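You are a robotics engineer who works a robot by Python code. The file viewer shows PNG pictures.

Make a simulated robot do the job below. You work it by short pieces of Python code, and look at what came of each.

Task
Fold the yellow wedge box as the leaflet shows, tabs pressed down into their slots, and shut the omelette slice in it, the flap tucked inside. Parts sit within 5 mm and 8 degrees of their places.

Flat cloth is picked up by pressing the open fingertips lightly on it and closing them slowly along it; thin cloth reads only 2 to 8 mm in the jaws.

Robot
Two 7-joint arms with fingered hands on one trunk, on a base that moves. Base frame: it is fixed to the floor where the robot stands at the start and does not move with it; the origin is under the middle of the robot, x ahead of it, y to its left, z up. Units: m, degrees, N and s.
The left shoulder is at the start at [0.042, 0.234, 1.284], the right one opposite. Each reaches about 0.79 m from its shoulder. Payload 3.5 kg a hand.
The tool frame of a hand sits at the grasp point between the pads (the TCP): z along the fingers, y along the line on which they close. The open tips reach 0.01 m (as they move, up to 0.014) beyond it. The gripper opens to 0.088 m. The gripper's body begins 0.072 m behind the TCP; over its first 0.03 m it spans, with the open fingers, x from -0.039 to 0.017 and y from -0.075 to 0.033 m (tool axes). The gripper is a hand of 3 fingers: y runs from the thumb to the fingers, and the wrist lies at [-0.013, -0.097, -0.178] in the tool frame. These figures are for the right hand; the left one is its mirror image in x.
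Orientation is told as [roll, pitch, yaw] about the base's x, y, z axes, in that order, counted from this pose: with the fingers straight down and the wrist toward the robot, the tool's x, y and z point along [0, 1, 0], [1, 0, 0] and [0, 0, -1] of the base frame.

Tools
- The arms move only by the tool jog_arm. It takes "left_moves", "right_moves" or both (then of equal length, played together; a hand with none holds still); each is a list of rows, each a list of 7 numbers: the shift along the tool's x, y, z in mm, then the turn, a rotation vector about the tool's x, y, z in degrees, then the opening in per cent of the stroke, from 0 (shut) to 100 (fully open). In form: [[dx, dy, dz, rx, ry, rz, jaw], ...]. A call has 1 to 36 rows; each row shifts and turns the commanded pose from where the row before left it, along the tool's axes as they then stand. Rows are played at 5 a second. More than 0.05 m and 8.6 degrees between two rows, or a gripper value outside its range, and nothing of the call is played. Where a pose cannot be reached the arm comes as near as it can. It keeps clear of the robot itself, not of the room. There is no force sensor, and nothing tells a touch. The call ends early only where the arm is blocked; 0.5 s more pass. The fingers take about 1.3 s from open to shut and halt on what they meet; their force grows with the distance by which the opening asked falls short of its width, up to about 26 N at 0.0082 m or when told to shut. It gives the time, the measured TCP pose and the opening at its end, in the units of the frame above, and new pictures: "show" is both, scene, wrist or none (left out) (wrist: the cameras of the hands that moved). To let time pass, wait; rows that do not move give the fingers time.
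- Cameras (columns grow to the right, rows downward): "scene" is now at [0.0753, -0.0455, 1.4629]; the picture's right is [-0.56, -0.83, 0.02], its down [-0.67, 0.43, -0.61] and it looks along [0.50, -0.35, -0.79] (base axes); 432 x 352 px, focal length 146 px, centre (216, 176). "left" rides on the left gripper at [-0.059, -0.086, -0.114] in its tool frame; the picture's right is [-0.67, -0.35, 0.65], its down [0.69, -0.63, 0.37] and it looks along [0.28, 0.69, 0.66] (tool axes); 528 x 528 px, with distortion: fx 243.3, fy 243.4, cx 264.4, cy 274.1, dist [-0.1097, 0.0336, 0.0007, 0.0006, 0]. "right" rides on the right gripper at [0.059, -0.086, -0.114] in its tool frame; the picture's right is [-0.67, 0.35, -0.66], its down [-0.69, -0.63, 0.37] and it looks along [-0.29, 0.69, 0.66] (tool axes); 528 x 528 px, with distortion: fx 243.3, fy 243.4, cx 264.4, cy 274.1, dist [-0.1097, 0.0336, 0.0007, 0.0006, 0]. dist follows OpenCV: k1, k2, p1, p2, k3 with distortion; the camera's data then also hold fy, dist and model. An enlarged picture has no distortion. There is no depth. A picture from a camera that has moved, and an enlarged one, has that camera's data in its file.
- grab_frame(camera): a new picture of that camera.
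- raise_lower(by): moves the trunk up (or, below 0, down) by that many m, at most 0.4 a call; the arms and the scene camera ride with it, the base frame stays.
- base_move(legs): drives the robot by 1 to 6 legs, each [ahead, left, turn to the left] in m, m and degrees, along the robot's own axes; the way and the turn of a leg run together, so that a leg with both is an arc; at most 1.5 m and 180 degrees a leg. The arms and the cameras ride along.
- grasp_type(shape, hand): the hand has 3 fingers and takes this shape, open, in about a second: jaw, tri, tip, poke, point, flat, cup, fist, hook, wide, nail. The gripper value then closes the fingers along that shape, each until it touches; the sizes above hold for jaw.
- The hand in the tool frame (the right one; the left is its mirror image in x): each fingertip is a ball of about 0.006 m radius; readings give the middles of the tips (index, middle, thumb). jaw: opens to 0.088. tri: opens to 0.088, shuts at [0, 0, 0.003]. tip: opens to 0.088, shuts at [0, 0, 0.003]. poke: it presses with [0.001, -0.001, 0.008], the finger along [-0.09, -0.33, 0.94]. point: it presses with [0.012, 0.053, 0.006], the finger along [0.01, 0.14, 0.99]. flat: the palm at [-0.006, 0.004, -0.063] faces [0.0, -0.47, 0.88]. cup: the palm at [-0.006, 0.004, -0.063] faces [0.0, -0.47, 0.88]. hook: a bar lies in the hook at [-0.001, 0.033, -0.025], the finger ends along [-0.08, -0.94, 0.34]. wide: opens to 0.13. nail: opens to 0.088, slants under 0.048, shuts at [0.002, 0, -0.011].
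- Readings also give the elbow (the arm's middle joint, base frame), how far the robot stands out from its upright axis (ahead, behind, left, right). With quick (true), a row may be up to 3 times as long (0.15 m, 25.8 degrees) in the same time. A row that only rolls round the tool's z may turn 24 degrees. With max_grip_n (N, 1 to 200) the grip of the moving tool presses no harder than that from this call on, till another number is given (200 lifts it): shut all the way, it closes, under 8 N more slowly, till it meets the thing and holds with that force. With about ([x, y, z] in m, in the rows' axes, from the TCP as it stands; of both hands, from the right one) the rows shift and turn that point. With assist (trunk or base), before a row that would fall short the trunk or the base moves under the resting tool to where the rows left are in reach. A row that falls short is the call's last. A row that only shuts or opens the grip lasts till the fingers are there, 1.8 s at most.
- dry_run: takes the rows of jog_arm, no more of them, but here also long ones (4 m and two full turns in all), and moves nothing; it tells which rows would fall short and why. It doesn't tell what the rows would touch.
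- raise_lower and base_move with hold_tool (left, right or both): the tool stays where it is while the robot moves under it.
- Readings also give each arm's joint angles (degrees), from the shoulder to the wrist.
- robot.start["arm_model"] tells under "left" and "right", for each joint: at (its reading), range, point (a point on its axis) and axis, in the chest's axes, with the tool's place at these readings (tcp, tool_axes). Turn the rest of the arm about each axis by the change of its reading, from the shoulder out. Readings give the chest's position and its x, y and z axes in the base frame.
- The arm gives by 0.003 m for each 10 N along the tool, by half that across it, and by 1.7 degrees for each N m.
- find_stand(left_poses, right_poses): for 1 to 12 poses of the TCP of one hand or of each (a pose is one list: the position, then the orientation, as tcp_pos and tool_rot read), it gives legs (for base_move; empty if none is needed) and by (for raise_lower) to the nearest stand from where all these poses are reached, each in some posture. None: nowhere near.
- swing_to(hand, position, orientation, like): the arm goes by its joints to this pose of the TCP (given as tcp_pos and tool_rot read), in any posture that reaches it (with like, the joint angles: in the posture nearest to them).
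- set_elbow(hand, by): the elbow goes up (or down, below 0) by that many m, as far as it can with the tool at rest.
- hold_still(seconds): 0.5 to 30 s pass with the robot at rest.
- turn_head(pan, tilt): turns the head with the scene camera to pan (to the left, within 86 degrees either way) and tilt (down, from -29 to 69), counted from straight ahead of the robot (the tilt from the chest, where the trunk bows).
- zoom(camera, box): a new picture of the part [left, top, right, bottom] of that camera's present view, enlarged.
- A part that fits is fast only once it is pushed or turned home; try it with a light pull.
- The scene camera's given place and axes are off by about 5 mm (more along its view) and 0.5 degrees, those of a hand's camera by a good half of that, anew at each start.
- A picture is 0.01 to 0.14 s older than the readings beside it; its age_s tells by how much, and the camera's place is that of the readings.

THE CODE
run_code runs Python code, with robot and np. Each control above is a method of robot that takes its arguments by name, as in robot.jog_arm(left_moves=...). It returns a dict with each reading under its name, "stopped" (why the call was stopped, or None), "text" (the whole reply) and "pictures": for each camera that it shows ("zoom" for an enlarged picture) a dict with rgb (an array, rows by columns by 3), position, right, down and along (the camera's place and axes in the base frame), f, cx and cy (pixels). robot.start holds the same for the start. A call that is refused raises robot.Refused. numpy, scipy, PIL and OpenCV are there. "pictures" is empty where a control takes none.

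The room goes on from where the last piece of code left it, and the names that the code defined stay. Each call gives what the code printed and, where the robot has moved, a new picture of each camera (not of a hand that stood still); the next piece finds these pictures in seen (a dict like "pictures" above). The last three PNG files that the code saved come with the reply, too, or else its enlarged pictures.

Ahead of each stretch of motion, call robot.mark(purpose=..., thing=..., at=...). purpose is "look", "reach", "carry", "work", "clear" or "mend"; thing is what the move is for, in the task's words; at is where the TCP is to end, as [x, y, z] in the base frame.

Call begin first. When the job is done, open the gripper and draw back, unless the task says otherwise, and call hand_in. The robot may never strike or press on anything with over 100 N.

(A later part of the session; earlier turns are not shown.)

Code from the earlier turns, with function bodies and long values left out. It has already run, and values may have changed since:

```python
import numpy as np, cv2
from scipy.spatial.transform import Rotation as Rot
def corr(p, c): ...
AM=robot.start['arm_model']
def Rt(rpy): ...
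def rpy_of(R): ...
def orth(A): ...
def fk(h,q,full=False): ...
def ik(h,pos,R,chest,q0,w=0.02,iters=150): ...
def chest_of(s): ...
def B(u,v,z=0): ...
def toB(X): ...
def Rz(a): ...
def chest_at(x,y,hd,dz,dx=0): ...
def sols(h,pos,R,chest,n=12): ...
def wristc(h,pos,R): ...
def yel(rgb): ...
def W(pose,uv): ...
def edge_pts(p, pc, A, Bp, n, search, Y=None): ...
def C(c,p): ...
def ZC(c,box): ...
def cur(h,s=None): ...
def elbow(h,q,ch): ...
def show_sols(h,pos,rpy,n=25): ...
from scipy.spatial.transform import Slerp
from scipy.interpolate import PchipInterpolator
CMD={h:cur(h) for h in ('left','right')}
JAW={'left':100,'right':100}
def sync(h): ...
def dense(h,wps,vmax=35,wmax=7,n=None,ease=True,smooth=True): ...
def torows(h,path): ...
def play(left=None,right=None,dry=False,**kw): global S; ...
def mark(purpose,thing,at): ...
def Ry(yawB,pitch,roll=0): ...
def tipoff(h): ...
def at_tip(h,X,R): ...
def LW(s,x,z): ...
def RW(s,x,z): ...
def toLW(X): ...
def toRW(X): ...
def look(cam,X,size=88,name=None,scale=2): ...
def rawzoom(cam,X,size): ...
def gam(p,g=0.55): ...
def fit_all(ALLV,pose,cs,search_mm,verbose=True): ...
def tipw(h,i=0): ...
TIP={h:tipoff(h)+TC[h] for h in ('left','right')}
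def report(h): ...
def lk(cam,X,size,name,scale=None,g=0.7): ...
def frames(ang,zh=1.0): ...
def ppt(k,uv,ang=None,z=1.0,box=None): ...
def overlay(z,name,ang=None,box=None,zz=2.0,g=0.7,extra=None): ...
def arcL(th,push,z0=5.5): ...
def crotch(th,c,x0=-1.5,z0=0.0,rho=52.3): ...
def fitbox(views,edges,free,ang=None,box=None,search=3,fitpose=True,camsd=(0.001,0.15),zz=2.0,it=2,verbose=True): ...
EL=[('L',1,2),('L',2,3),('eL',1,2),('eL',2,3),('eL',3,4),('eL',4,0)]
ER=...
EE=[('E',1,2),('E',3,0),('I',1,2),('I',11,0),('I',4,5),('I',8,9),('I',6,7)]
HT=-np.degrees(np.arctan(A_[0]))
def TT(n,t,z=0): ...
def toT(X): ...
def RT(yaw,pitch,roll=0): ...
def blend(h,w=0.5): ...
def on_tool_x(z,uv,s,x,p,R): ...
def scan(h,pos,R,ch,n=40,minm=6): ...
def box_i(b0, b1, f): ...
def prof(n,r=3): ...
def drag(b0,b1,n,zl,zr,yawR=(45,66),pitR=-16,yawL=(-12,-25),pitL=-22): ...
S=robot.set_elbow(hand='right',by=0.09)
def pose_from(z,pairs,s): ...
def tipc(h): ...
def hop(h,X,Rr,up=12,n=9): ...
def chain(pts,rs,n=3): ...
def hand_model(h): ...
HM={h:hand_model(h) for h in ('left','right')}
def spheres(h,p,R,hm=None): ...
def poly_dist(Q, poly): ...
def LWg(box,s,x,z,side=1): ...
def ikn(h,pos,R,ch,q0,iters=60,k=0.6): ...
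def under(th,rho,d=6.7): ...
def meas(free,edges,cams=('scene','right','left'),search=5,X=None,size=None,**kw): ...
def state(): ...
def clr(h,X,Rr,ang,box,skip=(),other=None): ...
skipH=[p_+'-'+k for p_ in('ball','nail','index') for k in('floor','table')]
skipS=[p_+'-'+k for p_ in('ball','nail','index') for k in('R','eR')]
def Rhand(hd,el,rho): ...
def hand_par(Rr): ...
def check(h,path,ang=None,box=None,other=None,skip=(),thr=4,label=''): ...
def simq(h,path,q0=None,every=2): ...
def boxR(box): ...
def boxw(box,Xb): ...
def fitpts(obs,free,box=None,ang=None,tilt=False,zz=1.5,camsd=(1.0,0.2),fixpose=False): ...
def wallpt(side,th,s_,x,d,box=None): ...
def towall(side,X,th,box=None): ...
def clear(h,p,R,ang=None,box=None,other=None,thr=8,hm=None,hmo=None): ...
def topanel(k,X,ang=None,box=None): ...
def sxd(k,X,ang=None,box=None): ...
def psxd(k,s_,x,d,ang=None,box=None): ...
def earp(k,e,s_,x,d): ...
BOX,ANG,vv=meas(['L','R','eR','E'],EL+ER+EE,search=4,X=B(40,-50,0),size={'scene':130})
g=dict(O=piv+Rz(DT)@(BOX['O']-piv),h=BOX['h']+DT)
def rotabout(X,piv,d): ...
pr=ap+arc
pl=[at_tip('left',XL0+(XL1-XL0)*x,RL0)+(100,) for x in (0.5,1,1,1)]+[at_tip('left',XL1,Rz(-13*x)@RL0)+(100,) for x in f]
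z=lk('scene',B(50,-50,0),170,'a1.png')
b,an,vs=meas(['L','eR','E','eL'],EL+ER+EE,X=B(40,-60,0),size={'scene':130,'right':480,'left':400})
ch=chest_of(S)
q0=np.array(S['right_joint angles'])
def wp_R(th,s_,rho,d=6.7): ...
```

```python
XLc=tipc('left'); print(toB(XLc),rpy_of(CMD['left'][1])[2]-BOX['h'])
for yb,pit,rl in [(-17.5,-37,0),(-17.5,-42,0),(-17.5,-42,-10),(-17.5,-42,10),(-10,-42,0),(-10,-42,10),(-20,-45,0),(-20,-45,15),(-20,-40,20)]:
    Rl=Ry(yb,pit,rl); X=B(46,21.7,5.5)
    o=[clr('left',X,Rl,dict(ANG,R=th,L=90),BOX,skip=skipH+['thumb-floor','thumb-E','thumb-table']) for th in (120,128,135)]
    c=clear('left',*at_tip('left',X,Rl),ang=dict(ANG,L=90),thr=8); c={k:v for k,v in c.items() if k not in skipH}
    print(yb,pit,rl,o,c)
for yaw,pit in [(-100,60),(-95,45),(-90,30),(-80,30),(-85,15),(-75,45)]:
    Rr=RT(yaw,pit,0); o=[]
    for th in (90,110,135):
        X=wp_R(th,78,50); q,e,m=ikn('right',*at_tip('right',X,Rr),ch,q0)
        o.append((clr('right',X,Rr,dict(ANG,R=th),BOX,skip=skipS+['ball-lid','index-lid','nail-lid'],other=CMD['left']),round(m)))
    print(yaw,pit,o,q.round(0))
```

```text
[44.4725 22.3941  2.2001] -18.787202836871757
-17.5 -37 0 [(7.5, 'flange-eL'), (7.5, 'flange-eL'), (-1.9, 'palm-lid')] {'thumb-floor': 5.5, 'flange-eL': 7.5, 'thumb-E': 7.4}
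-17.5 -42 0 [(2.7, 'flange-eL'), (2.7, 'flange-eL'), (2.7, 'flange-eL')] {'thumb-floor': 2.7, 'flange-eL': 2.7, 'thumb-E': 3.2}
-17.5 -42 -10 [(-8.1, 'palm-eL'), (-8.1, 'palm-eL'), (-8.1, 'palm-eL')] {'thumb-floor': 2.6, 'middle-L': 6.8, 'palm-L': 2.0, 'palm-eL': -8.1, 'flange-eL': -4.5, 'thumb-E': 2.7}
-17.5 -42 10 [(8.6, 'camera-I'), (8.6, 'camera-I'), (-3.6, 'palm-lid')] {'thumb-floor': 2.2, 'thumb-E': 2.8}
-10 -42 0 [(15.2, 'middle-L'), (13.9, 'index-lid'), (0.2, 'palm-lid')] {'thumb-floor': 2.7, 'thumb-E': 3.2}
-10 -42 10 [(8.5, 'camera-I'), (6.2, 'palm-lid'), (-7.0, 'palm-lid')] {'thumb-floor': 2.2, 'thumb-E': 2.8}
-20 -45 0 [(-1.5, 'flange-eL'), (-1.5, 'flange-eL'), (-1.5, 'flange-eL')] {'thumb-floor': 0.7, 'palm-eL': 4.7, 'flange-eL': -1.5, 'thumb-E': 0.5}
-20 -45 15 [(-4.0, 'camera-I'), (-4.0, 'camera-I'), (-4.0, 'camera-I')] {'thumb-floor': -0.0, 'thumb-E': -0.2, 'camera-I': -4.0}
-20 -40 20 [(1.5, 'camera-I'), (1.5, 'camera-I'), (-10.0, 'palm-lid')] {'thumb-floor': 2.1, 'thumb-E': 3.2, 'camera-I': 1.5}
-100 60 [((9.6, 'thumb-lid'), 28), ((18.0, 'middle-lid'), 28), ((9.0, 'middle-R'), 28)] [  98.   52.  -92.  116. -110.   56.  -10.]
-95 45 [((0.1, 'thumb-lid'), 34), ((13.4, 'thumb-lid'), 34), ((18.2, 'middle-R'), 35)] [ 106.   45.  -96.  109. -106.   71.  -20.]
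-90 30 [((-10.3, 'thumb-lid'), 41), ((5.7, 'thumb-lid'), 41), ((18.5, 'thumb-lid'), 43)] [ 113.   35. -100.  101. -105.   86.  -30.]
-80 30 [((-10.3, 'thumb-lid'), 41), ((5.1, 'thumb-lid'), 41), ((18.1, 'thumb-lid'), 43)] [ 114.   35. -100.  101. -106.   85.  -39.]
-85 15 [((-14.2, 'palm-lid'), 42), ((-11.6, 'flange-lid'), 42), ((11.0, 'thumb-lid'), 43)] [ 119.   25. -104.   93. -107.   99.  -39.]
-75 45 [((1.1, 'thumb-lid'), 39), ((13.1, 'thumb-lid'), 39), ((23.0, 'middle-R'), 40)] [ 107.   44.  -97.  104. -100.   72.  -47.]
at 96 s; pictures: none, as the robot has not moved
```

```python
def keyp(h,keys,n,r=2):
    """keys: list of (t,X,R[,extra]); smooth resample in t with ease"""
    T=np.array([k[0] for k in keys],float); ts=T[0]+prof(n,r)*(T[-1]-T[0]); ts=np.clip(ts,T[0],T[-1])
    X=PchipInterpolator(T,np.array([k[1] for k in keys]))(ts); RR=Slerp(T,Rot.from_matrix(np.array([k[2] for k in keys])))(ts).as_matrix()
    ex=np.interp(ts,T,[k[3] if len(k)>3 else 0 for k in keys])
    return [at_tip(h,x,r_)+(JAW[h],) for x,r_ in zip(X,RR)],ex
K=[(0,tipc('right'),CMD['right'][1],0),
   (1.5,RW(-26,62,6),RT(-100,46,-3),0),
   (3.2,RW(-10,63,-5),RT(-103,54,-5),0),
   (4.6,RW(1,54,-10),RT(-105,59,-5),0),
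   (6.0,RW(5,44,-8.5),RT(-105,62,-5),0),
   (7.5,wp_R(8,6,44),RT(-105,65,-5),8),
   (9,wp_R(20,9,44),RT(-105,70,-5),20),
   (10.5,wp_R(34,11,45),RT(-105,76,-5),34),
   (12,wp_R(48,15,46),RT(-105,80,-5),48),
   (13.5,wp_R(59,32,48),RT(-105,81,-5),59),
   (15,wp_R(68,56,52),RT(-104,80,-4),68),
   (16.5,wp_R(76,76,55),RT(-102,75,-3),76)]
pr,ths=keyp('right',K,21)
Rl=Ry(-18,-39,0); XL1=tipc('left')+np.array([0,0,-0.003]); XL0=tipc('left'); RL0=CMD['left'][1]
pl=[at_tip('left',XL0+(XL1-XL0)*x,Slerp([0,1],Rot.from_matrix([RL0,Rl]))(x).as_matrix())+(100,) for x in prof(5,1)]
for i,(w,th) in enumerate(zip(pr,ths)):
    print(i,round(th),toT(w[0]+w[1]@TIP['right']).round(0),clear('right',w[0],w[1],ang=dict(ANG,R=th),other=pl[-1][:2],thr=5))
simq('right',pr,every=4)
play(left=pl,right=pr,dry=True)
```

```text
0 0 [ -47. -270.    9.] {'ball-eR': -1.2, 'index-eR': 2.5}
1 0 [ -42. -273.    8.] {'ball-eR': 3.7}
2 0 [ -35. -274.    5.] {}
3 0 [ -27. -272.   -1.] {}
4 0 [ -20. -268.   -6.] {}
5 0 [ -15. -260.  -10.] {'ball-R': 4.2}
6 0 [ -14. -252.  -10.] {'ball-R': 3.5, 'index-R': 2.3, 'ball-eR': 4.8, 'index-eR': 3.2, 'ball-lid': 4.8, 'index-lid': 3.5}
7 0 [ -14. -247.   -8.] {'ball-R': 2.5, 'index-R': 0.4, 'ball-eR': 5.0, 'index-eR': 1.4, 'middle-eR': 4.2, 'index-lid': 1.9}
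8 5 [ -14. -247.   -3.] {'ball-R': 1.0, 'index-R': -0.0, 'ball-eR': 4.3, 'index-eR': 1.2, 'index-lid': 1.3}
9 11 [ -13. -247.    2.] {'ball-R': -0.6, 'index-R': -0.5, 'ball-eR': 4.0, 'index-eR': 1.4, 'ball-lid': 4.3, 'index-lid': 0.5}
10 17 [ -11. -246.    8.] {'ball-R': -0.6, 'index-R': 0.2, 'index-eR': 3.6, 'ball-lid': 4.2, 'index-lid': 1.2}
11 25 [ -10. -244.   14.] {'ball-R': -0.7, 'index-R': 0.9, 'ball-lid': 3.8, 'index-lid': 2.1}
12 33 [ -10. -242.   20.] {'ball-R': -0.9, 'index-R': 1.6, 'ball-lid': 3.0, 'index-lid': 2.4}
13 41 [  -9. -239.   26.] {'ball-R': -0.9, 'index-R': 2.1, 'ball-lid': 2.3, 'index-lid': 2.8, 'thumb-lid': 4.8}
14 49 [  -7. -235.   32.] {'ball-R': -1.0, 'index-R': 2.5, 'ball-lid': 1.7, 'index-lid': 3.2, 'thumb-lid': 4.1}
15 56 [   1. -229.   36.] {'ball-R': -1.0, 'nail-R': 4.3, 'index-R': 2.8, 'ball-lid': 0.8, 'index-lid': 3.2, 'thumb-lid': 1.4}
16 61 [  11. -222.   41.] {'ball-R': -0.9, 'nail-R': 3.6, 'index-R': 3.0, 'ball-lid': -0.2, 'index-lid': 3.1, 'thumb-lid': 3.8}
17 67 [  24. -214.   46.] {'ball-R': -0.8, 'nail-R': 3.1, 'index-R': 3.2, 'ball-lid': -0.8, 'index-lid': 3.2}
18 71 [  35. -207.   49.] {'ball-R': -0.4, 'nail-R': 2.8, 'index-R': 3.7, 'ball-lid': -0.7, 'index-lid': 3.3}
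19 74 [  41. -202.   52.] {'ball-R': 0.1, 'nail-R': 2.7, 'index-R': 4.1, 'ball-lid': -0.7, 'nail-lid': 4.7, 'index-lid': 3.4}
20 76 [  44. -200.   53.] {'ball-R': 0.4, 'nail-R': 2.6, 'index-R': 4.3, 'ball-lid': -0.6, 'nail-lid': 4.3, 'index-lid': 3.4}
   0 [ 104.   64. -106.  132. -116.   67.  -13.] 0.0 12
   4 [  93.   70. -102.  127. -111.   51.  -18.] 0.0 17
   8 [  88.   70.  -98.  126. -112.   42.  -14.] 0.0 18
   12 [  82.   75.  -94.  127. -104.   30.  -21.] 0.0 17
   16 [ 82.  72. -91. 124. -96.  27. -26.] 0.0 20
   20 [ 89.  66. -91. 117. -94.  37. -27.] 0.0 27
every row is in reach
left fingertips at the last pose, as now bent (base frame): [[0.277, -0.167, 0.804], [0.256, -0.142, 0.833], [0.252, -0.155, 0.83]]
right fingertips at the last pose, as now bent (base frame): [[0.283, -0.263, 0.852], [0.261, -0.297, 0.867], [0.273, -0.297, 0.864]]
at 96 s; pictures: scene
```

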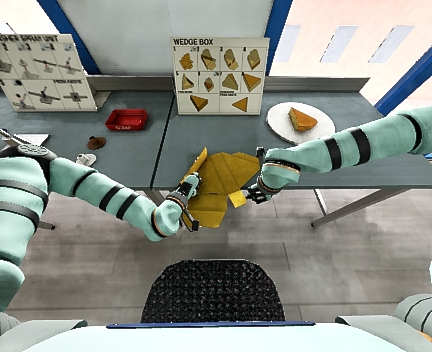

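```python
mark('work','wedge box: fold the right side wall up',pr[-1][0])
play(left=pl,right=pr)
ANG['R']=76
z=lk('scene',B(60,-30,40),150,'a1.png')
overlay(z,'a1.png')
```

```text
t=100.3 left: tcpB [44.1 23.5  6.1] err [-1.5 -1.2  3. ] roterr [-0.3 -0.2 -0.1] tipB [46.3 21.4  3.6] tips [[-1.1, 2.5, 3.4], [7.5, -2.8, -39.5], [-5.4, -2.4, -34.9]] open 0.0
    q [80.9, 47.5, -109.3, 132.3, 5.1, -104.1, 146.5] elbow [0.2487, 0.1704, 1.0213]
t=100.3 right: tcpB [ 77.8 -71.   52.7] err [2.3 0.2 0.2] roterr [-0.  -0.  -0.1] tipB [ 79.6 -69.3  52.3] tips [[1.7, 0.0, 1.6], [-6.7, -2.8, -40.0], [5.2, -2.0, -35.7]] open 0.0
    q [91.1, 65.5, -92.2, 116.7, -93.1, 36.1, -26.7] elbow [0.0567, -0.6076, 1.1064]
at 100 s; pictures: scene, right, a1.png
```

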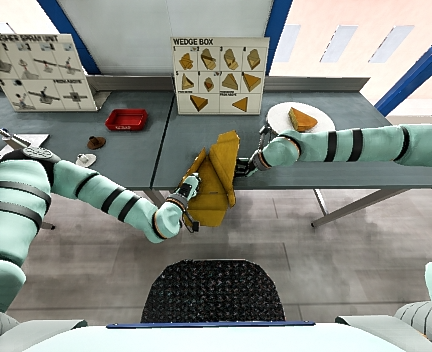

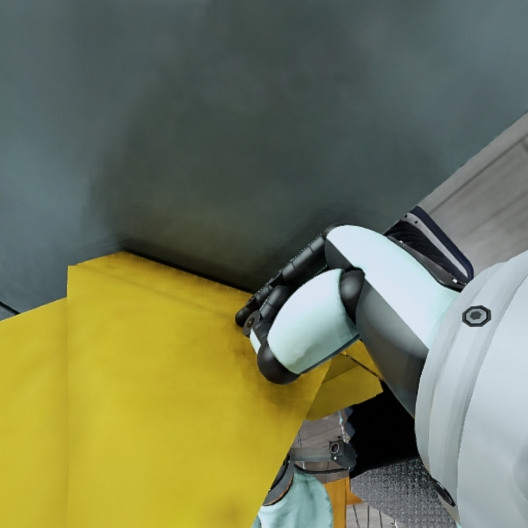

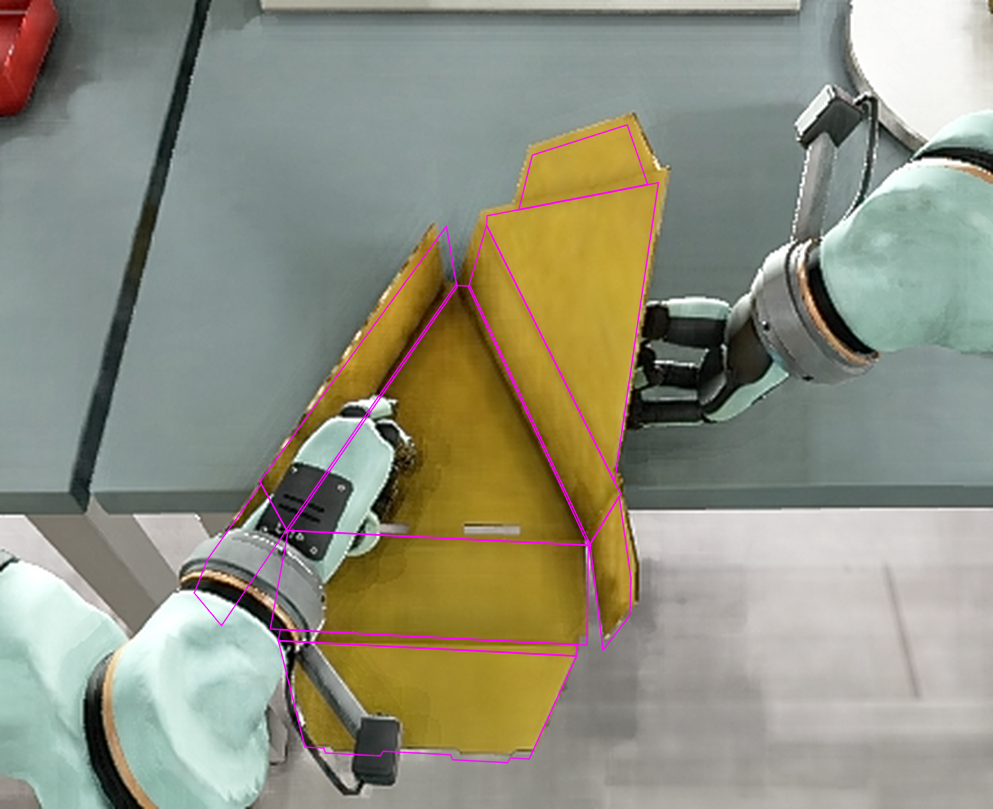

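```python
BOX.update(O=rotabout(BOX['O'],B(46,21,0),1.5),h=BOX['h']+1.5)
b,an,vs=meas(['L','R','lid','eR','E'],EL+ER+EE,X=B(60,-40,50),size={'scene':150,'right':500,'left':480})
BOX.update(b); ANG.update(an); state()
overlay(vs[0],'a1.png'); overlay(vs[1],'a2.png'); overlay(vs[2],'a3.png')
print(towall(-1,tipw('right'),ANG['R']))
```

```text
box shift [2.6 1.8 0. ] turn 0.36 {'L': (np.float64(85.7), np.float64(0.2)), 'R': (np.float64(73.0), np.float64(0.3)), 'lid': (np.float64(0.3), np.float64(0.4)), 'eR': (np.float64(18.0), np.float64(0.3)), 'E': (np.float64(-1.7), np.float64(0.4))} rms mm 0.3 edges [(0, 'E3'), (0, 'I1'), (0, 'I11'), (0, 'I4'), (0, 'I6'), (0, 'I8'), (0, 'L1'), (0, 'L2'), (0, 'R3'), (0, 'eR1'), (0, 'eR2'), (0, 'eR3'), (0, 'eR4'), (0, 'flap1'), (0, 'flap2'), (0, 'flap3'), (0, 'lid1'), (0, 'lid3'), (1, 'I11'), (1, 'I4'), (1, 'I6'), (1, 'I8'), (1, 'eR4'), (1, 'lid1'), (2, 'E3'), (2, 'R3'), (2, 'eR1'), (2, 'eR4'), (2, 'flap1'), (2, 'flap2'), (2, 'flap3'), (2, 'lid1'), (2, 'lid3')]
box T [ -26.  -125.8   -0. ] heading -1.7 {'floor': 0.0, 'L': 85.7, 'R': 73.0, 'eL': -0.1, 'eR': 18.0, 'E': -1.7, 'S': 0.0, 'I': 0.0, 'lid': 0.3, 'flap': 0.0} tips L [43.9 19.3  3.6] R [ 74.2 -72.4  52.3]
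[71.4445 55.4382 -5.8987]
at 100 s; pictures: a1.png, a2.png, a3.png
```

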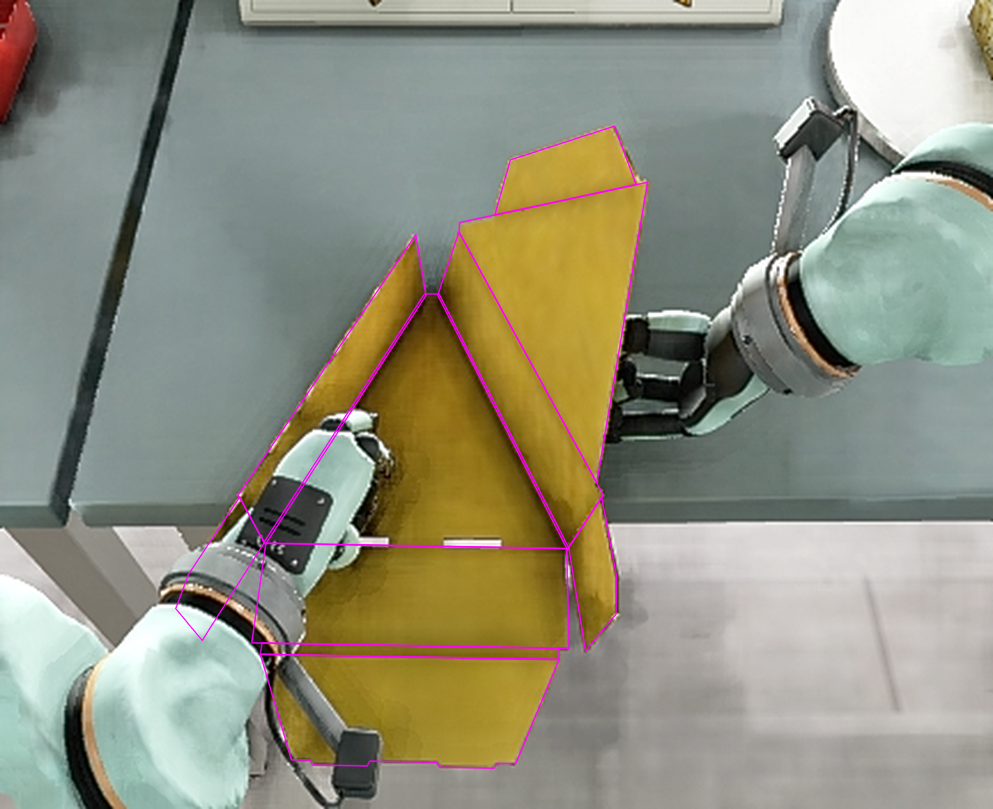

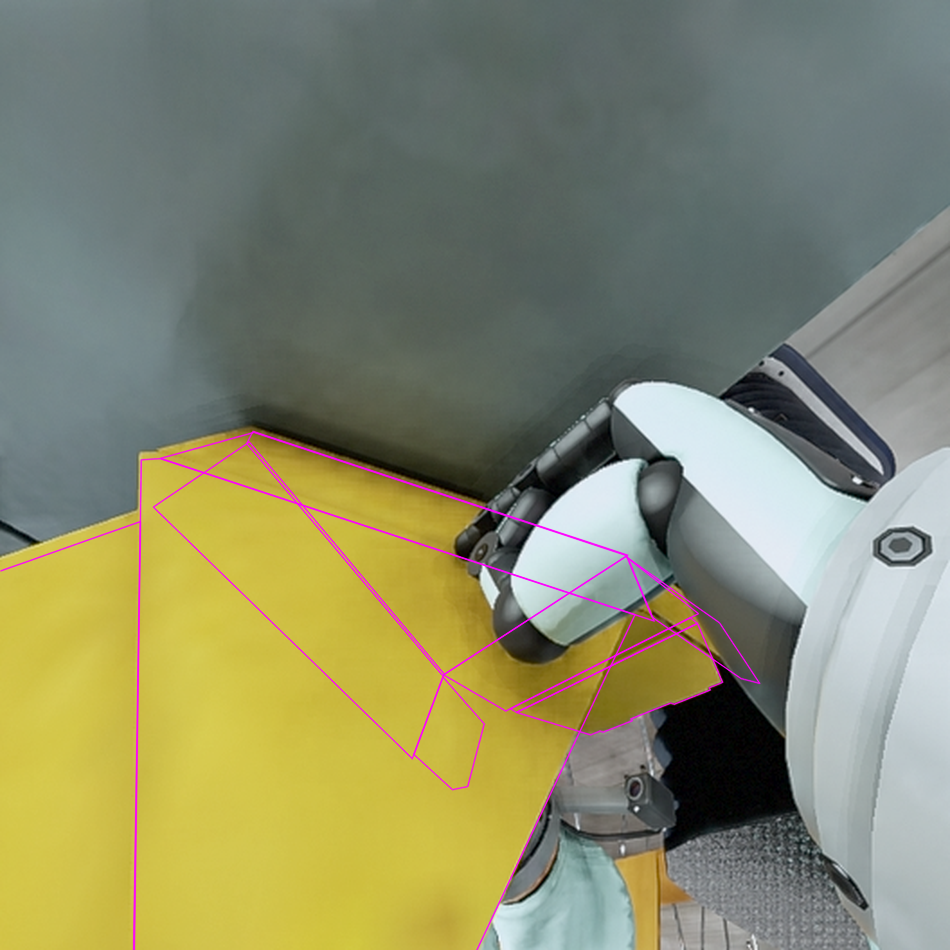

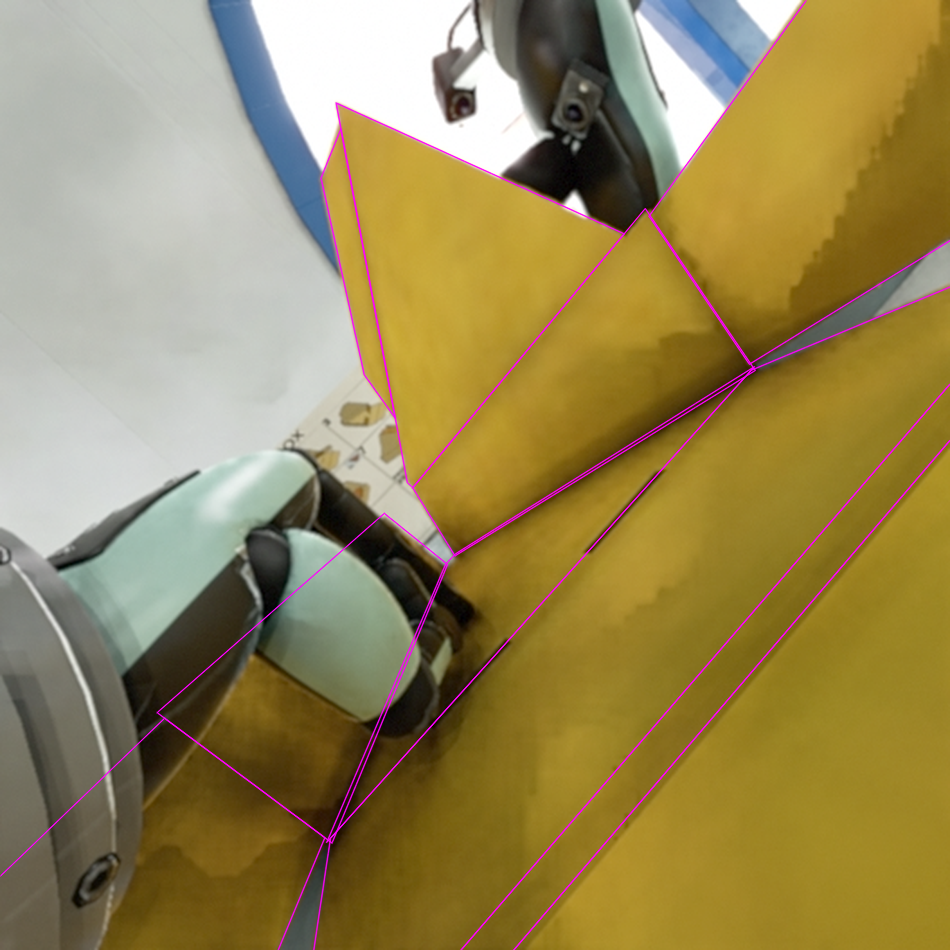

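```python
K=[(0,tipc('right'),CMD['right'][1],73),
   (1.2,wp_R(80,73,52),RT(-100,68,-2),80),
   (2.6,wp_R(92,76,50),RT(-96,56,-1),92),
   (4.6,wp_R(110,78,50),RT(-91,37,0),110),
   (6.3,wp_R(125,79,50),RT(-87,23,0),125),
   (7.5,wp_R(137,80,50),RT(-85,16,0),137)]
pr,ths=keyp('right',K,13)
XL0=tipc('left'); RL0=CMD['left'][1]
pl=[at_tip('left',XL0+np.array([0,0,-0.0012])*x,RL0)+(100,) for x in (0.6,1)]
for i,(w,th) in enumerate(zip(pr,ths)):
    print(i,round(th),clear('right',w[0],w[1],ang=dict(ANG,R=th),other=pl[-1][:2],thr=5),{k:v for k,v in clear('left',*cur('left'),ang=dict(ANG,R=th),thr=5).items() if 'lid' in k or '-R' in k or 'flap' in k})
simq('right',pr,every=4)
play(left=pl,right=pr,dry=True)
```

```text
0 74 {'ball-R': -0.9, 'nail-R': 1.6, 'index-R': 2.8, 'ball-lid': -2.0, 'nail-lid': 3.9, 'index-lid': 1.9} {}
1 77 {'ball-R': -0.7, 'nail-R': 2.6, 'index-R': 3.3, 'ball-lid': -1.0, 'index-lid': 3.0} {}
2 81 {'ball-R': -0.3, 'nail-R': 3.2, 'index-R': 3.7, 'ball-lid': -0.3, 'index-lid': 3.7} {}
3 87 {'ball-R': -0.2, 'nail-R': 3.2, 'index-R': 3.8, 'ball-lid': -0.1, 'index-lid': 3.8} {}
4 93 {'ball-R': -0.7, 'nail-R': 2.7, 'index-R': 3.4, 'ball-lid': -0.3, 'index-lid': 3.5} {}
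5 99 {'ball-R': -0.8, 'nail-R': 2.6, 'index-R': 3.4, 'ball-lid': -0.3, 'index-lid': 3.4} {}
6 105 {'ball-R': -0.9, 'nail-R': 2.5, 'index-R': 3.3, 'ball-lid': -0.4, 'index-lid': 3.4} {}
7 112 {'ball-R': -0.7, 'nail-R': 2.6, 'index-R': 3.5, 'ball-lid': -0.4, 'index-lid': 3.5} {}
8 118 {'ball-R': -0.7, 'nail-R': 2.6, 'index-R': 3.6, 'ball-lid': -0.3, 'index-lid': 3.6} {}
9 124 {'ball-R': -0.9, 'nail-R': 2.4, 'index-R': 3.5, 'ball-lid': -0.4, 'index-lid': 3.5} {}
10 130 {'ball-R': -0.7, 'nail-R': 2.3, 'index-R': 3.6, 'ball-lid': -0.3, 'index-lid': 3.7} {}
11 135 {'ball-R': -0.8, 'nail-R': 1.9, 'index-R': 3.6, 'ball-lid': -0.4, 'index-lid': 3.7} {'index-lid': 4.3, 'palm-lid': 3.6}
12 137 {'ball-R': -1.0, 'nail-R': 1.7, 'index-R': 3.5, 'ball-lid': -0.6, 'index-lid': 3.6} {'index-lid': 0.0, 'palm-lid': -1.1}
   0 [ 92.  65. -93. 117. -94.  37. -27.] 0.0 27
   4 [105.  55. -98. 112. -98.  58. -26.] 0.0 32
   8 [ 118.   36. -105.  101.  -99.   80.  -32.] 0.0 42
   12 [ 122.   23. -109.   92.  -99.   92.  -39.] 0.0 38
every row is in reach
left fingertips at the last pose, as now bent (base frame): [[0.277, -0.167, 0.803], [0.256, -0.142, 0.832], [0.252, -0.155, 0.829]]
right fingertips at the last pose, as now bent (base frame): [[0.284, -0.21, 0.841], [0.274, -0.218, 0.882], [0.286, -0.219, 0.877]]
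at 100 s; pictures: scene
```

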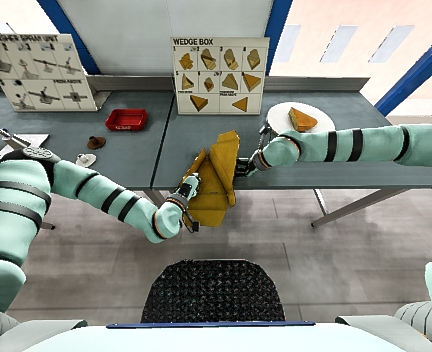

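```python
mark('work','wedge box: crease the right side wall past upright',pr[-1][0])
play(left=pl,right=pr)
ANG['R']=133; ANG['L']=65
z=lk('scene',B(60,0,40),150,'a1.png')
overlay(z,'a1.png')
```

```text
t=103.3 left: tcpB [40.2 22.5  5.3] err [-3.1 -0.1  3.4] roterr [-0.4 -0.2 -0.1] tipB [42.4 20.4  2.8] tips [[-1.1, 2.5, 3.4], [7.5, -2.8, -39.5], [-5.4, -2.4, -34.9]] open 0.0
    q [81.0, 47.6, -109.2, 132.4, 5.1, -104.2, 146.4] elbow [0.2533, 0.1715, 1.0184]
t=103.3 right: tcpB [ 60.7 -21.9  41.9] err [ 1.9 -0.3 -0.2] roterr [-0.2  0.2 -0. ] tipB [ 62.  -21.9  38.8] tips [[1.4, 1.1, 2.7], [-6.7, -2.8, -40.0], [5.2, -2.0, -35.7]] open 0.0
    q [124.6, 22.2, -111.7, 90.9, -95.7, 90.0, -39.1] elbow [0.1544, -0.3787, 1.1966]
at 104 s; pictures: scene, right, a1.png
```

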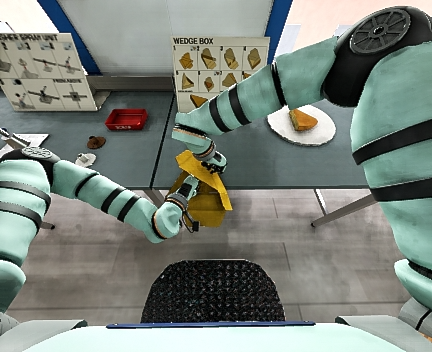

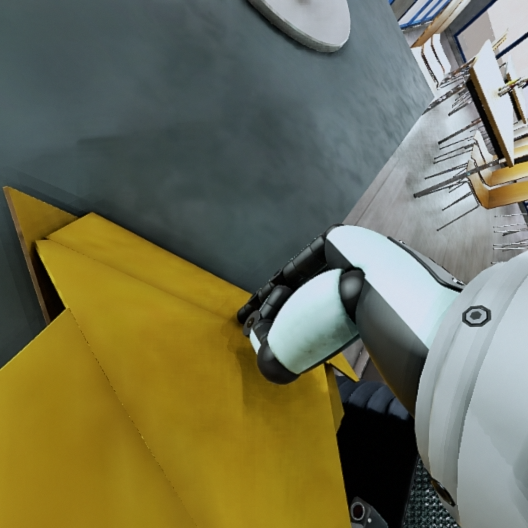

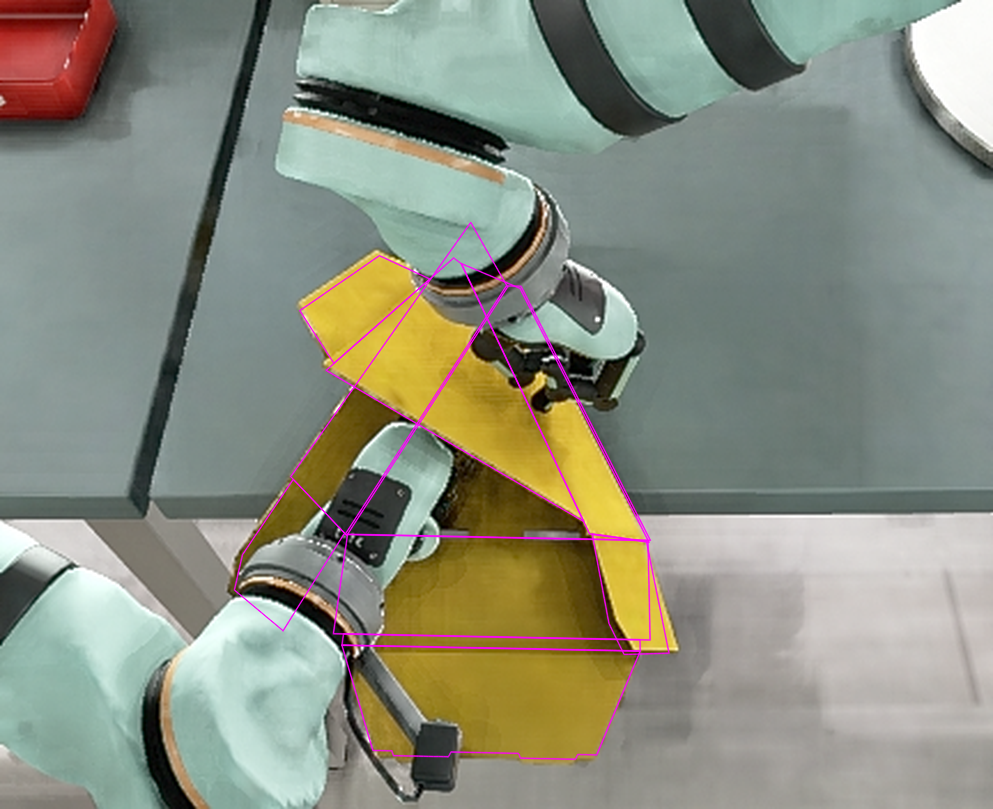

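```python
ANG['eR']=12
b,an,vs=meas(['L','R','lid','eR','E'],EL+ER+EE,X=B(60,-10,40),size={'scene':150,'right':500,'left':480})
print(toT(b['O']),b['h']-HT,an)
overlay(vs[0],'a1.png',an,b); overlay(vs[1],'a2.png',an,b); overlay(vs[2],'a3.png',an,b)
print(towall(-1,tipw('right'),an['R'],b))
```

```text
box shift [-2.2  1.3  0. ] turn 0.28 {'L': (np.float64(65.6), np.float64(0.5)), 'R': (np.float64(132.2), np.float64(0.3)), 'lid': (np.float64(0.1), np.float64(0.3)), 'eR': (np.float64(11.9), np.float64(0.3)), 'E': (np.float64(-7.8), np.float64(0.3))} rms mm 0.37 edges [(0, 'E3'), (0, 'I1'), (0, 'I11'), (0, 'I6'), (0, 'I8'), (0, 'L2'), (0, 'eL1'), (0, 'eR1'), (0, 'eR2'), (0, 'eR3'), (0, 'eR4'), (0, 'flap1'), (0, 'flap2'), (0, 'flap3'), (0, 'lid1'), (1, 'I11'), (1, 'I8'), (1, 'L1'), (1, 'R3'), (1, 'eR1'), (1, 'eR2'), (1, 'eR3'), (1, 'flap3'), (1, 'lid1')]
[ -28.1692 -124.3734   -0.0001] -1.4064921377108934 {'floor': 0.0, 'L': np.float64(65.64609479769061), 'R': np.float64(132.2255063446136), 'eL': np.float64(-0.10406026066554877), 'eR': np.float64(11.901949788269073), 'E': np.float64(-7.7953035127487675), 'S': 0.0, 'I': 0.0, 'lid': np.float64(0.07430976076754736), 'flap': 0.0}
[81.8986 46.0666 -5.3963]
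at 104 s; pictures: a1.png, a2.png, a3.png
```

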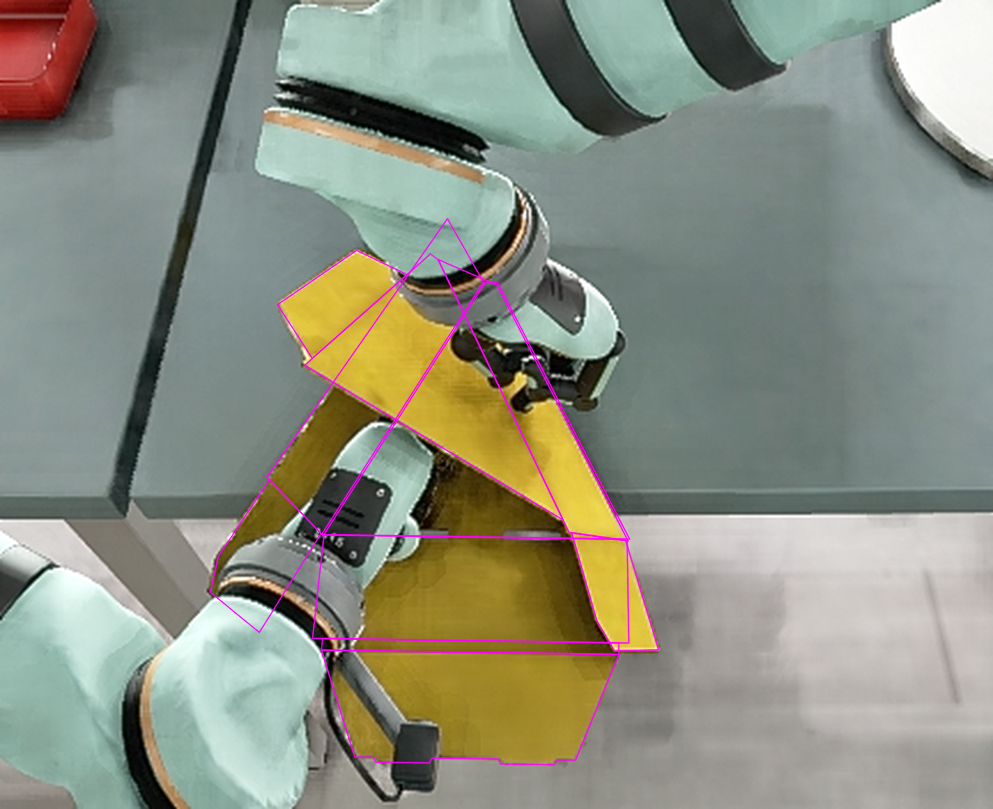

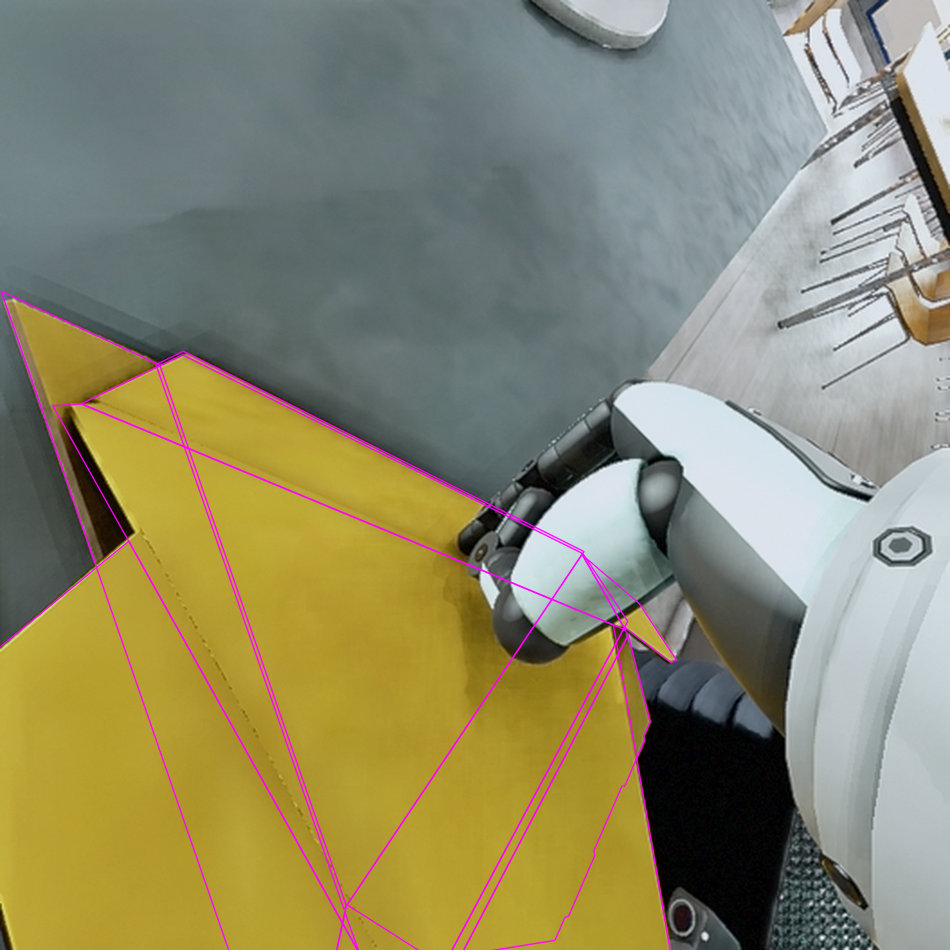

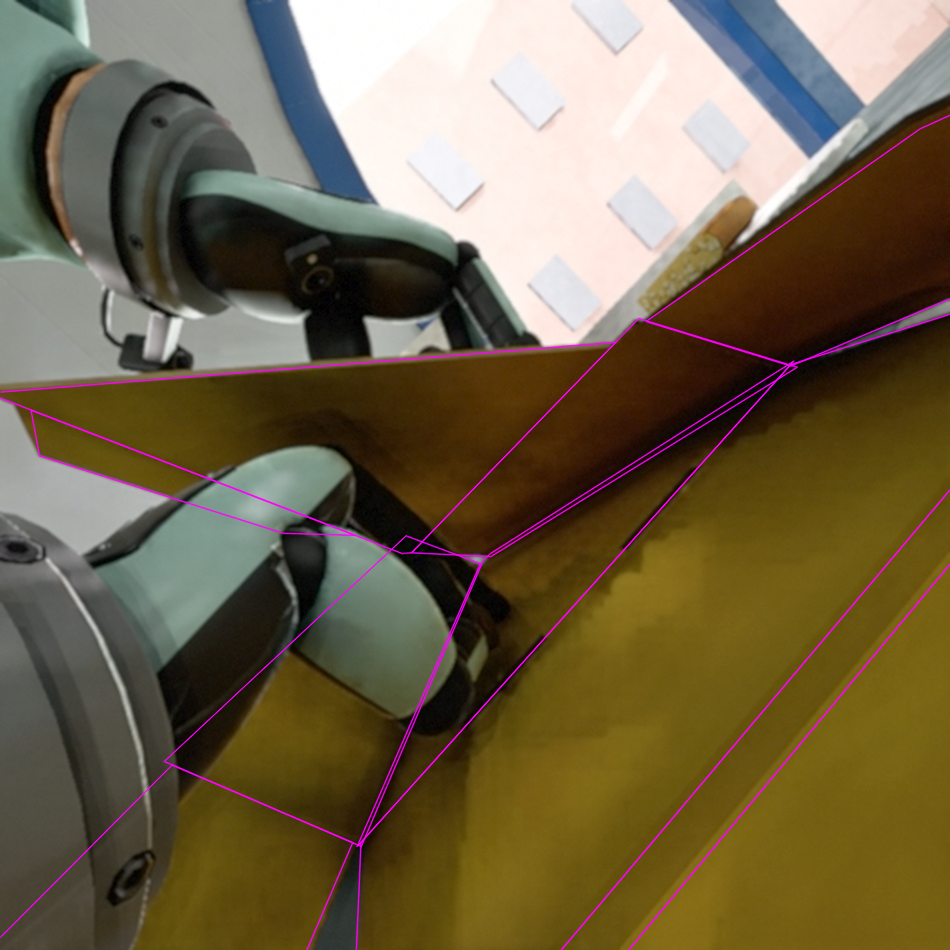

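```python
BOX.update(b); ANG.update(an)
print(np.array(AM['right']['range']).tolist(), np.array(AM['left']['range']).tolist())
ch=chest_of(S); print(toT(np.array(S['chest position'])), S['stands out'])
cands={'ear0':(B(-45,-100,38),Ry(70,-30)),'ear1':(B(15,-50,38),Ry(45,-25)),'hold':(B(45,-20,6),Ry(18,-37)),
       'lift':(B(-105,-48,-8),Ry(50,-85)),'lift2':(B(-105,-48,-8),Ry(80,-85)),'push':(B(0,-10,95),Ry(30,-50)),'pinch':(B(35,0,15),Ry(0,-5))}
for k,(X,Rr) in cands.items():
    print(k); scan('right',*at_tip('right',X,Rr),ch,n=30,minm=4)
```

```text
[[-66.0, 170.0], [-23.0, 147.0], [-147.0, 147.0], [2.0, 144.0], [-164.0, 164.0], [-164.0, 164.0], [-172.0, 172.0]] [[-66.0, 170.0], [-23.0, 147.0], [-147.0, 147.0], [2.0, 144.0], [-164.0, 164.0], [-164.0, 164.0], [-172.0, 172.0]]
[-393.9644 -154.9798  283.0064] [0.539, 0.255, 0.448, 0.299]
ear0
     (np.float64(0.91), [22, 57, -31, 139, 73, -41, 1], 4)
ear1
     (np.float64(0.9), [44, 48, -53, 138, 32, -68, 67], 6)
     (np.float64(1.04), [78, 58, -89, 139, 17, -64, 103], 5)
hold
     (np.float64(1.0), [84, 33, -104, 126, 25, -118, 152], 17)
     (np.float64(0.91), [61, 35, -84, 126, 122, 106, -124], 17)
lift
lift2
     (np.float64(0.91), [51, 48, -102, 103, 22, 84, -36], 41)
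push
pinch
     (np.float64(0.91), [64, 19, -62, 117, 70, -143, 139], 21)
     (np.float64(1.2), [126, 20, -117, 117, -149, 81, -63], 14)
at 104 s; pictures: none, as the robot has not moved
```

```python
def chain(pts,rs,nm,k=3):
    o=[]
    for i in range(len(pts)-1):
        for t in np.arange(k)/k: o.append(np.r_[np.array(pts[i])*(1-t)+np.array(pts[i+1])*t,rs[i]*(1-t)+rs[i+1]*t])
    o.append(np.r_[pts[-1],rs[-1]]); return o,[nm]*len(o)
def jawmodel(h,j):
    f=j/100; L=lambda a,b: np.array(a,float)*(1-f)+np.array(b,float)*f
    A,N=[],[]
    for nm,tip,rest in [('index',L((5,6,3),(5,49,2)),[L((6,16,-10),(6,53,-14)),L((7,26,-28),(7.5,44,-34)),(9.7,20,-60.7)]),
                        ('middle',L((-9,6,3),(-9,50,3)),[L((-9,17,-10),(-9.5,54,-13)),L((-10,28,-28),(-10,46,-34)),(-11.3,23,-62.7)]),
                        ('thumb',L((0,-7,3),(0,-50,1)),[L((0,-20,-16),(0,-49,-22)),L((1,-33,-42),(0,-45,-50)),(0,-22,-85)])]:
        o,n_=chain([tip]+rest,[6,7.5,8.5,10] if nm!='thumb' else [6,8.5,11,14],nm); n_[0]=nm[0]+'tip'; A+=o; N+=n_
    a,nm=HM['right']; keep=np.isin(nm,['palm','flange','wrist','camera']); A=np.vstack([np.array(A),a[keep]]); N=np.r_[N,nm[keep]]
    if h=='left': A=A*[-1,1,1,1]
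    return A,N
ch=chest_of(S)
def straddle(s_,xin,pit=3,z=8.0,yaw=-113.75):
    Rl=Ry(yaw,pit,0); X=LW(s_,-xin,z); return X-Rl@np.array([0.002,0.0495,0.0025]),Rl
pS,RS=straddle(113,42)
print(toB(pS))
scan('left',pS,RS,ch,n=30,minm=4)
q,e,m=ikn('left',pS,RS,ch,S['left_joint angles']); print(q.round(0),e,m)
an2=dict(ANG,L=90,R=90,E=0,eR=18)
print(clear('left',pS,RS,ang=an2,hm=jawmodel('left',100),thr=20))
```

```text
[104.5402  43.1781  13.0872]
     (np.float64(0.93), [63, 31, -35, 83, 123, -114, -27], 41)
     (np.float64(1.01), [78, 44, -63, 84, 132, -87, -41], 31)
     (np.float64(1.12), [102, 47, -102, 84, 155, -61, -65], 8)
     (np.float64(0.92), [61, 28, -29, 83, -141, 121, 74], 23)
     (np.float64(0.98), [70, 40, -50, 83, -112, 98, 85], 51)
     (np.float64(1.07), [90, 48, -84, 84, -77, 72, 88], 60)
     (np.float64(1.16), [113, 43, -121, 84, -34, 54, 71], 26)
[100.  48. -99.  84. -61.  63.  83.] 2.911544942025376e-16 48.23112784618185
{'itip-floor': 0.5, 'index-floor': 5.3, 'mtip-floor': -0.5, 'middle-floor': 4.2, 'index-L': 14.5, 'middle-L': 17.8, 'palm-L': 17.7, 'middle-R': 19.3, 'itip-table': 2.5, 'index-table': 7.3, 'mtip-table': 1.5, 'middle-table': 6.2, 'ttip-table': 8.7, 'thumb-table': 15.5}
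at 104 s; pictures: none, as the robot has not moved
```

```python
JL=jawmodel('left',100)
def clrR(X,Rr,ang,skip=(),hm=None,box=None,other=None,thr=40):
    c=clear('right',*at_tip('right',X,Rr),ang=ang,box=box or BOX,thr=thr,other=other or (pS,RS),hmo=JL,hm=hm); c={k:v for k,v in c.items() if k not in skip}
    k=min(c,key=c.get) if c else None
    return (c[k],k) if c else (40,None)
q0=np.array([124,22,-111,91,-120,90,-50.])
def earpos(k,e,r,x=40,d=6.7,ang=None): return psxd(k,-r,x,-d,dict(ang or an2,**{k:e}))
for k in ('eR','eL'):
  print(k)
  for yaw,pit in [(0,-10),(-20,-10),(-20,0),(-40,0),(-40,10),(-60,10),(-90,15),(-120,25)]:
    Rr=Ry(yaw,pit); o=[]
    for e,r in ((15,40),(60,42),(110,40),(140,36),(165,34)):
        X=earpos(k,e,r,42); q,er,m=ikn('right',*at_tip('right',X,Rr),ch,q0)
        c=clrR(X,Rr,dict(an2,**{k:e}),skip=['ball-'+k,'nail-'+k]); o.append(f'{c[0]:.0f} {c[1]} m{m:.0f}'+('!' if er>1e-3 else ''))
    print('  ',yaw,pit,' | '.join(o),q.round(0))
```

```text
eR
   0 -10 -2 index-eR m0! | -3 index-eR m4 | -2 index-eR m11 | -0 index-eR m12 | -9 middle-lid m10 [ 139.   21. -127.  131. -154.   78.  -47.]
   -20 -10 -2 index-eR m6 | -3 index-eR m12 | -2 index-eR m19 | -3 middle-lid m20 | -8 middle-lid m21 [ 135.   18. -120.  123. -140.   91.  -49.]
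   -20 0 -1 index-eR m7 | -3 index-eR m12 | -4 index-eR m19 | -9 middle-lid m21 | -10 palm-lid m22 [ 130.   27. -115.  122. -135.   86.  -58.]
   -40 0 -1 index-eR m13 | -3 index-eR m19 | -4 index-eR m27 | -9 middle-lid m29 | -14 palm-lid m29 [ 127.   24. -112.  115. -127.   97.  -53.]
   -40 10 -0 index-eR m13 | -3 index-eR m18 | -5 index-eR m26 | -13 palm-lid m28 | -9 palm-lid m29 [ 123.   31. -108.  115. -123.   91.  -57.]
   -60 10 0 index-eR m17 | -1 index-eR m23 | -4 index-eR m31 | -10 palm-lid m34 | -8 index-lid m34 [ 122.   29. -106.  110. -117.   98.  -47.]
   -90 15 1 index-eR m22 | -0 index-eR m27 | -3 index-eR m36 | -6 index-lid m39 | -8 index-lid m39 [ 116.   31. -101.  105. -109.  102.  -28.]
   -120 25 2 index-eR m18 | 2 index-eR m23 | -10 camera-lid m32 | -13 camera-flap m35 | -8 index-lid m36 [ 109.   37.  -94.  108. -107.   96.    2.]
eL
   0 -10 1 index-eL m23 | 0 index-eL m24 | -1 index-eL m22 | -2 index-eL m22 | -3 index-eL m23 [ 136.    9. -116.  111. -141.   81.  -60.]
   -20 -10 1 index-eL m19 | -0 index-eL m23 | -2 index-eL m27 | -3 index-eL m28 | -3 index-eL m28 [ 133.    5. -111.  102. -132.   96.  -62.]
   -20 0 1 index-eL m25 | -2 index-eL m30 | -3 index-eL m34 | -4 index-eL m35 | -3 index-eL m34 [ 129.   11. -108.  101. -127.   90.  -67.]
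   -40 0 -0 index-eL m21 | -2 index-eL m26 | -4 index-eL m30 | -3 index-eL m31 | -3 index-eL m30 [ 127.    7. -106.   92. -121.  102.  -62.]
   -40 10 -1 index-eL m27 | -4 index-eL m33 | -5 index-eL m37 | -4 index-eL m37 | -3 index-eL m36 [ 124.   13. -103.   94. -117.   95.  -64.]
   -60 10 -2 index-eL m25 | -5 index-eL m31 | -4 index-eL m35 | -3 index-eL m34 | -1 index-eL m33 [ 123.   10. -102.   87. -113.  103.  -54.]
   -90 15 -5 index-eL m27 | -6 index-eL m33 | -3 index-eL m37 | -1 index-eL m36 | -12 camera-other wrist m34 [ 118.   11.  -98.   81. -106.  107.  -34.]
   -120 25 -7 index-eL m33 | -5 index-eL m39 | -1 index-eL m43 | 1 index-eL m42 | 2 index-eL m40 [ 111.   17.  -91.   87. -105.  100.    0.]
at 104 s; pictures: none, as the robot has not moved
```

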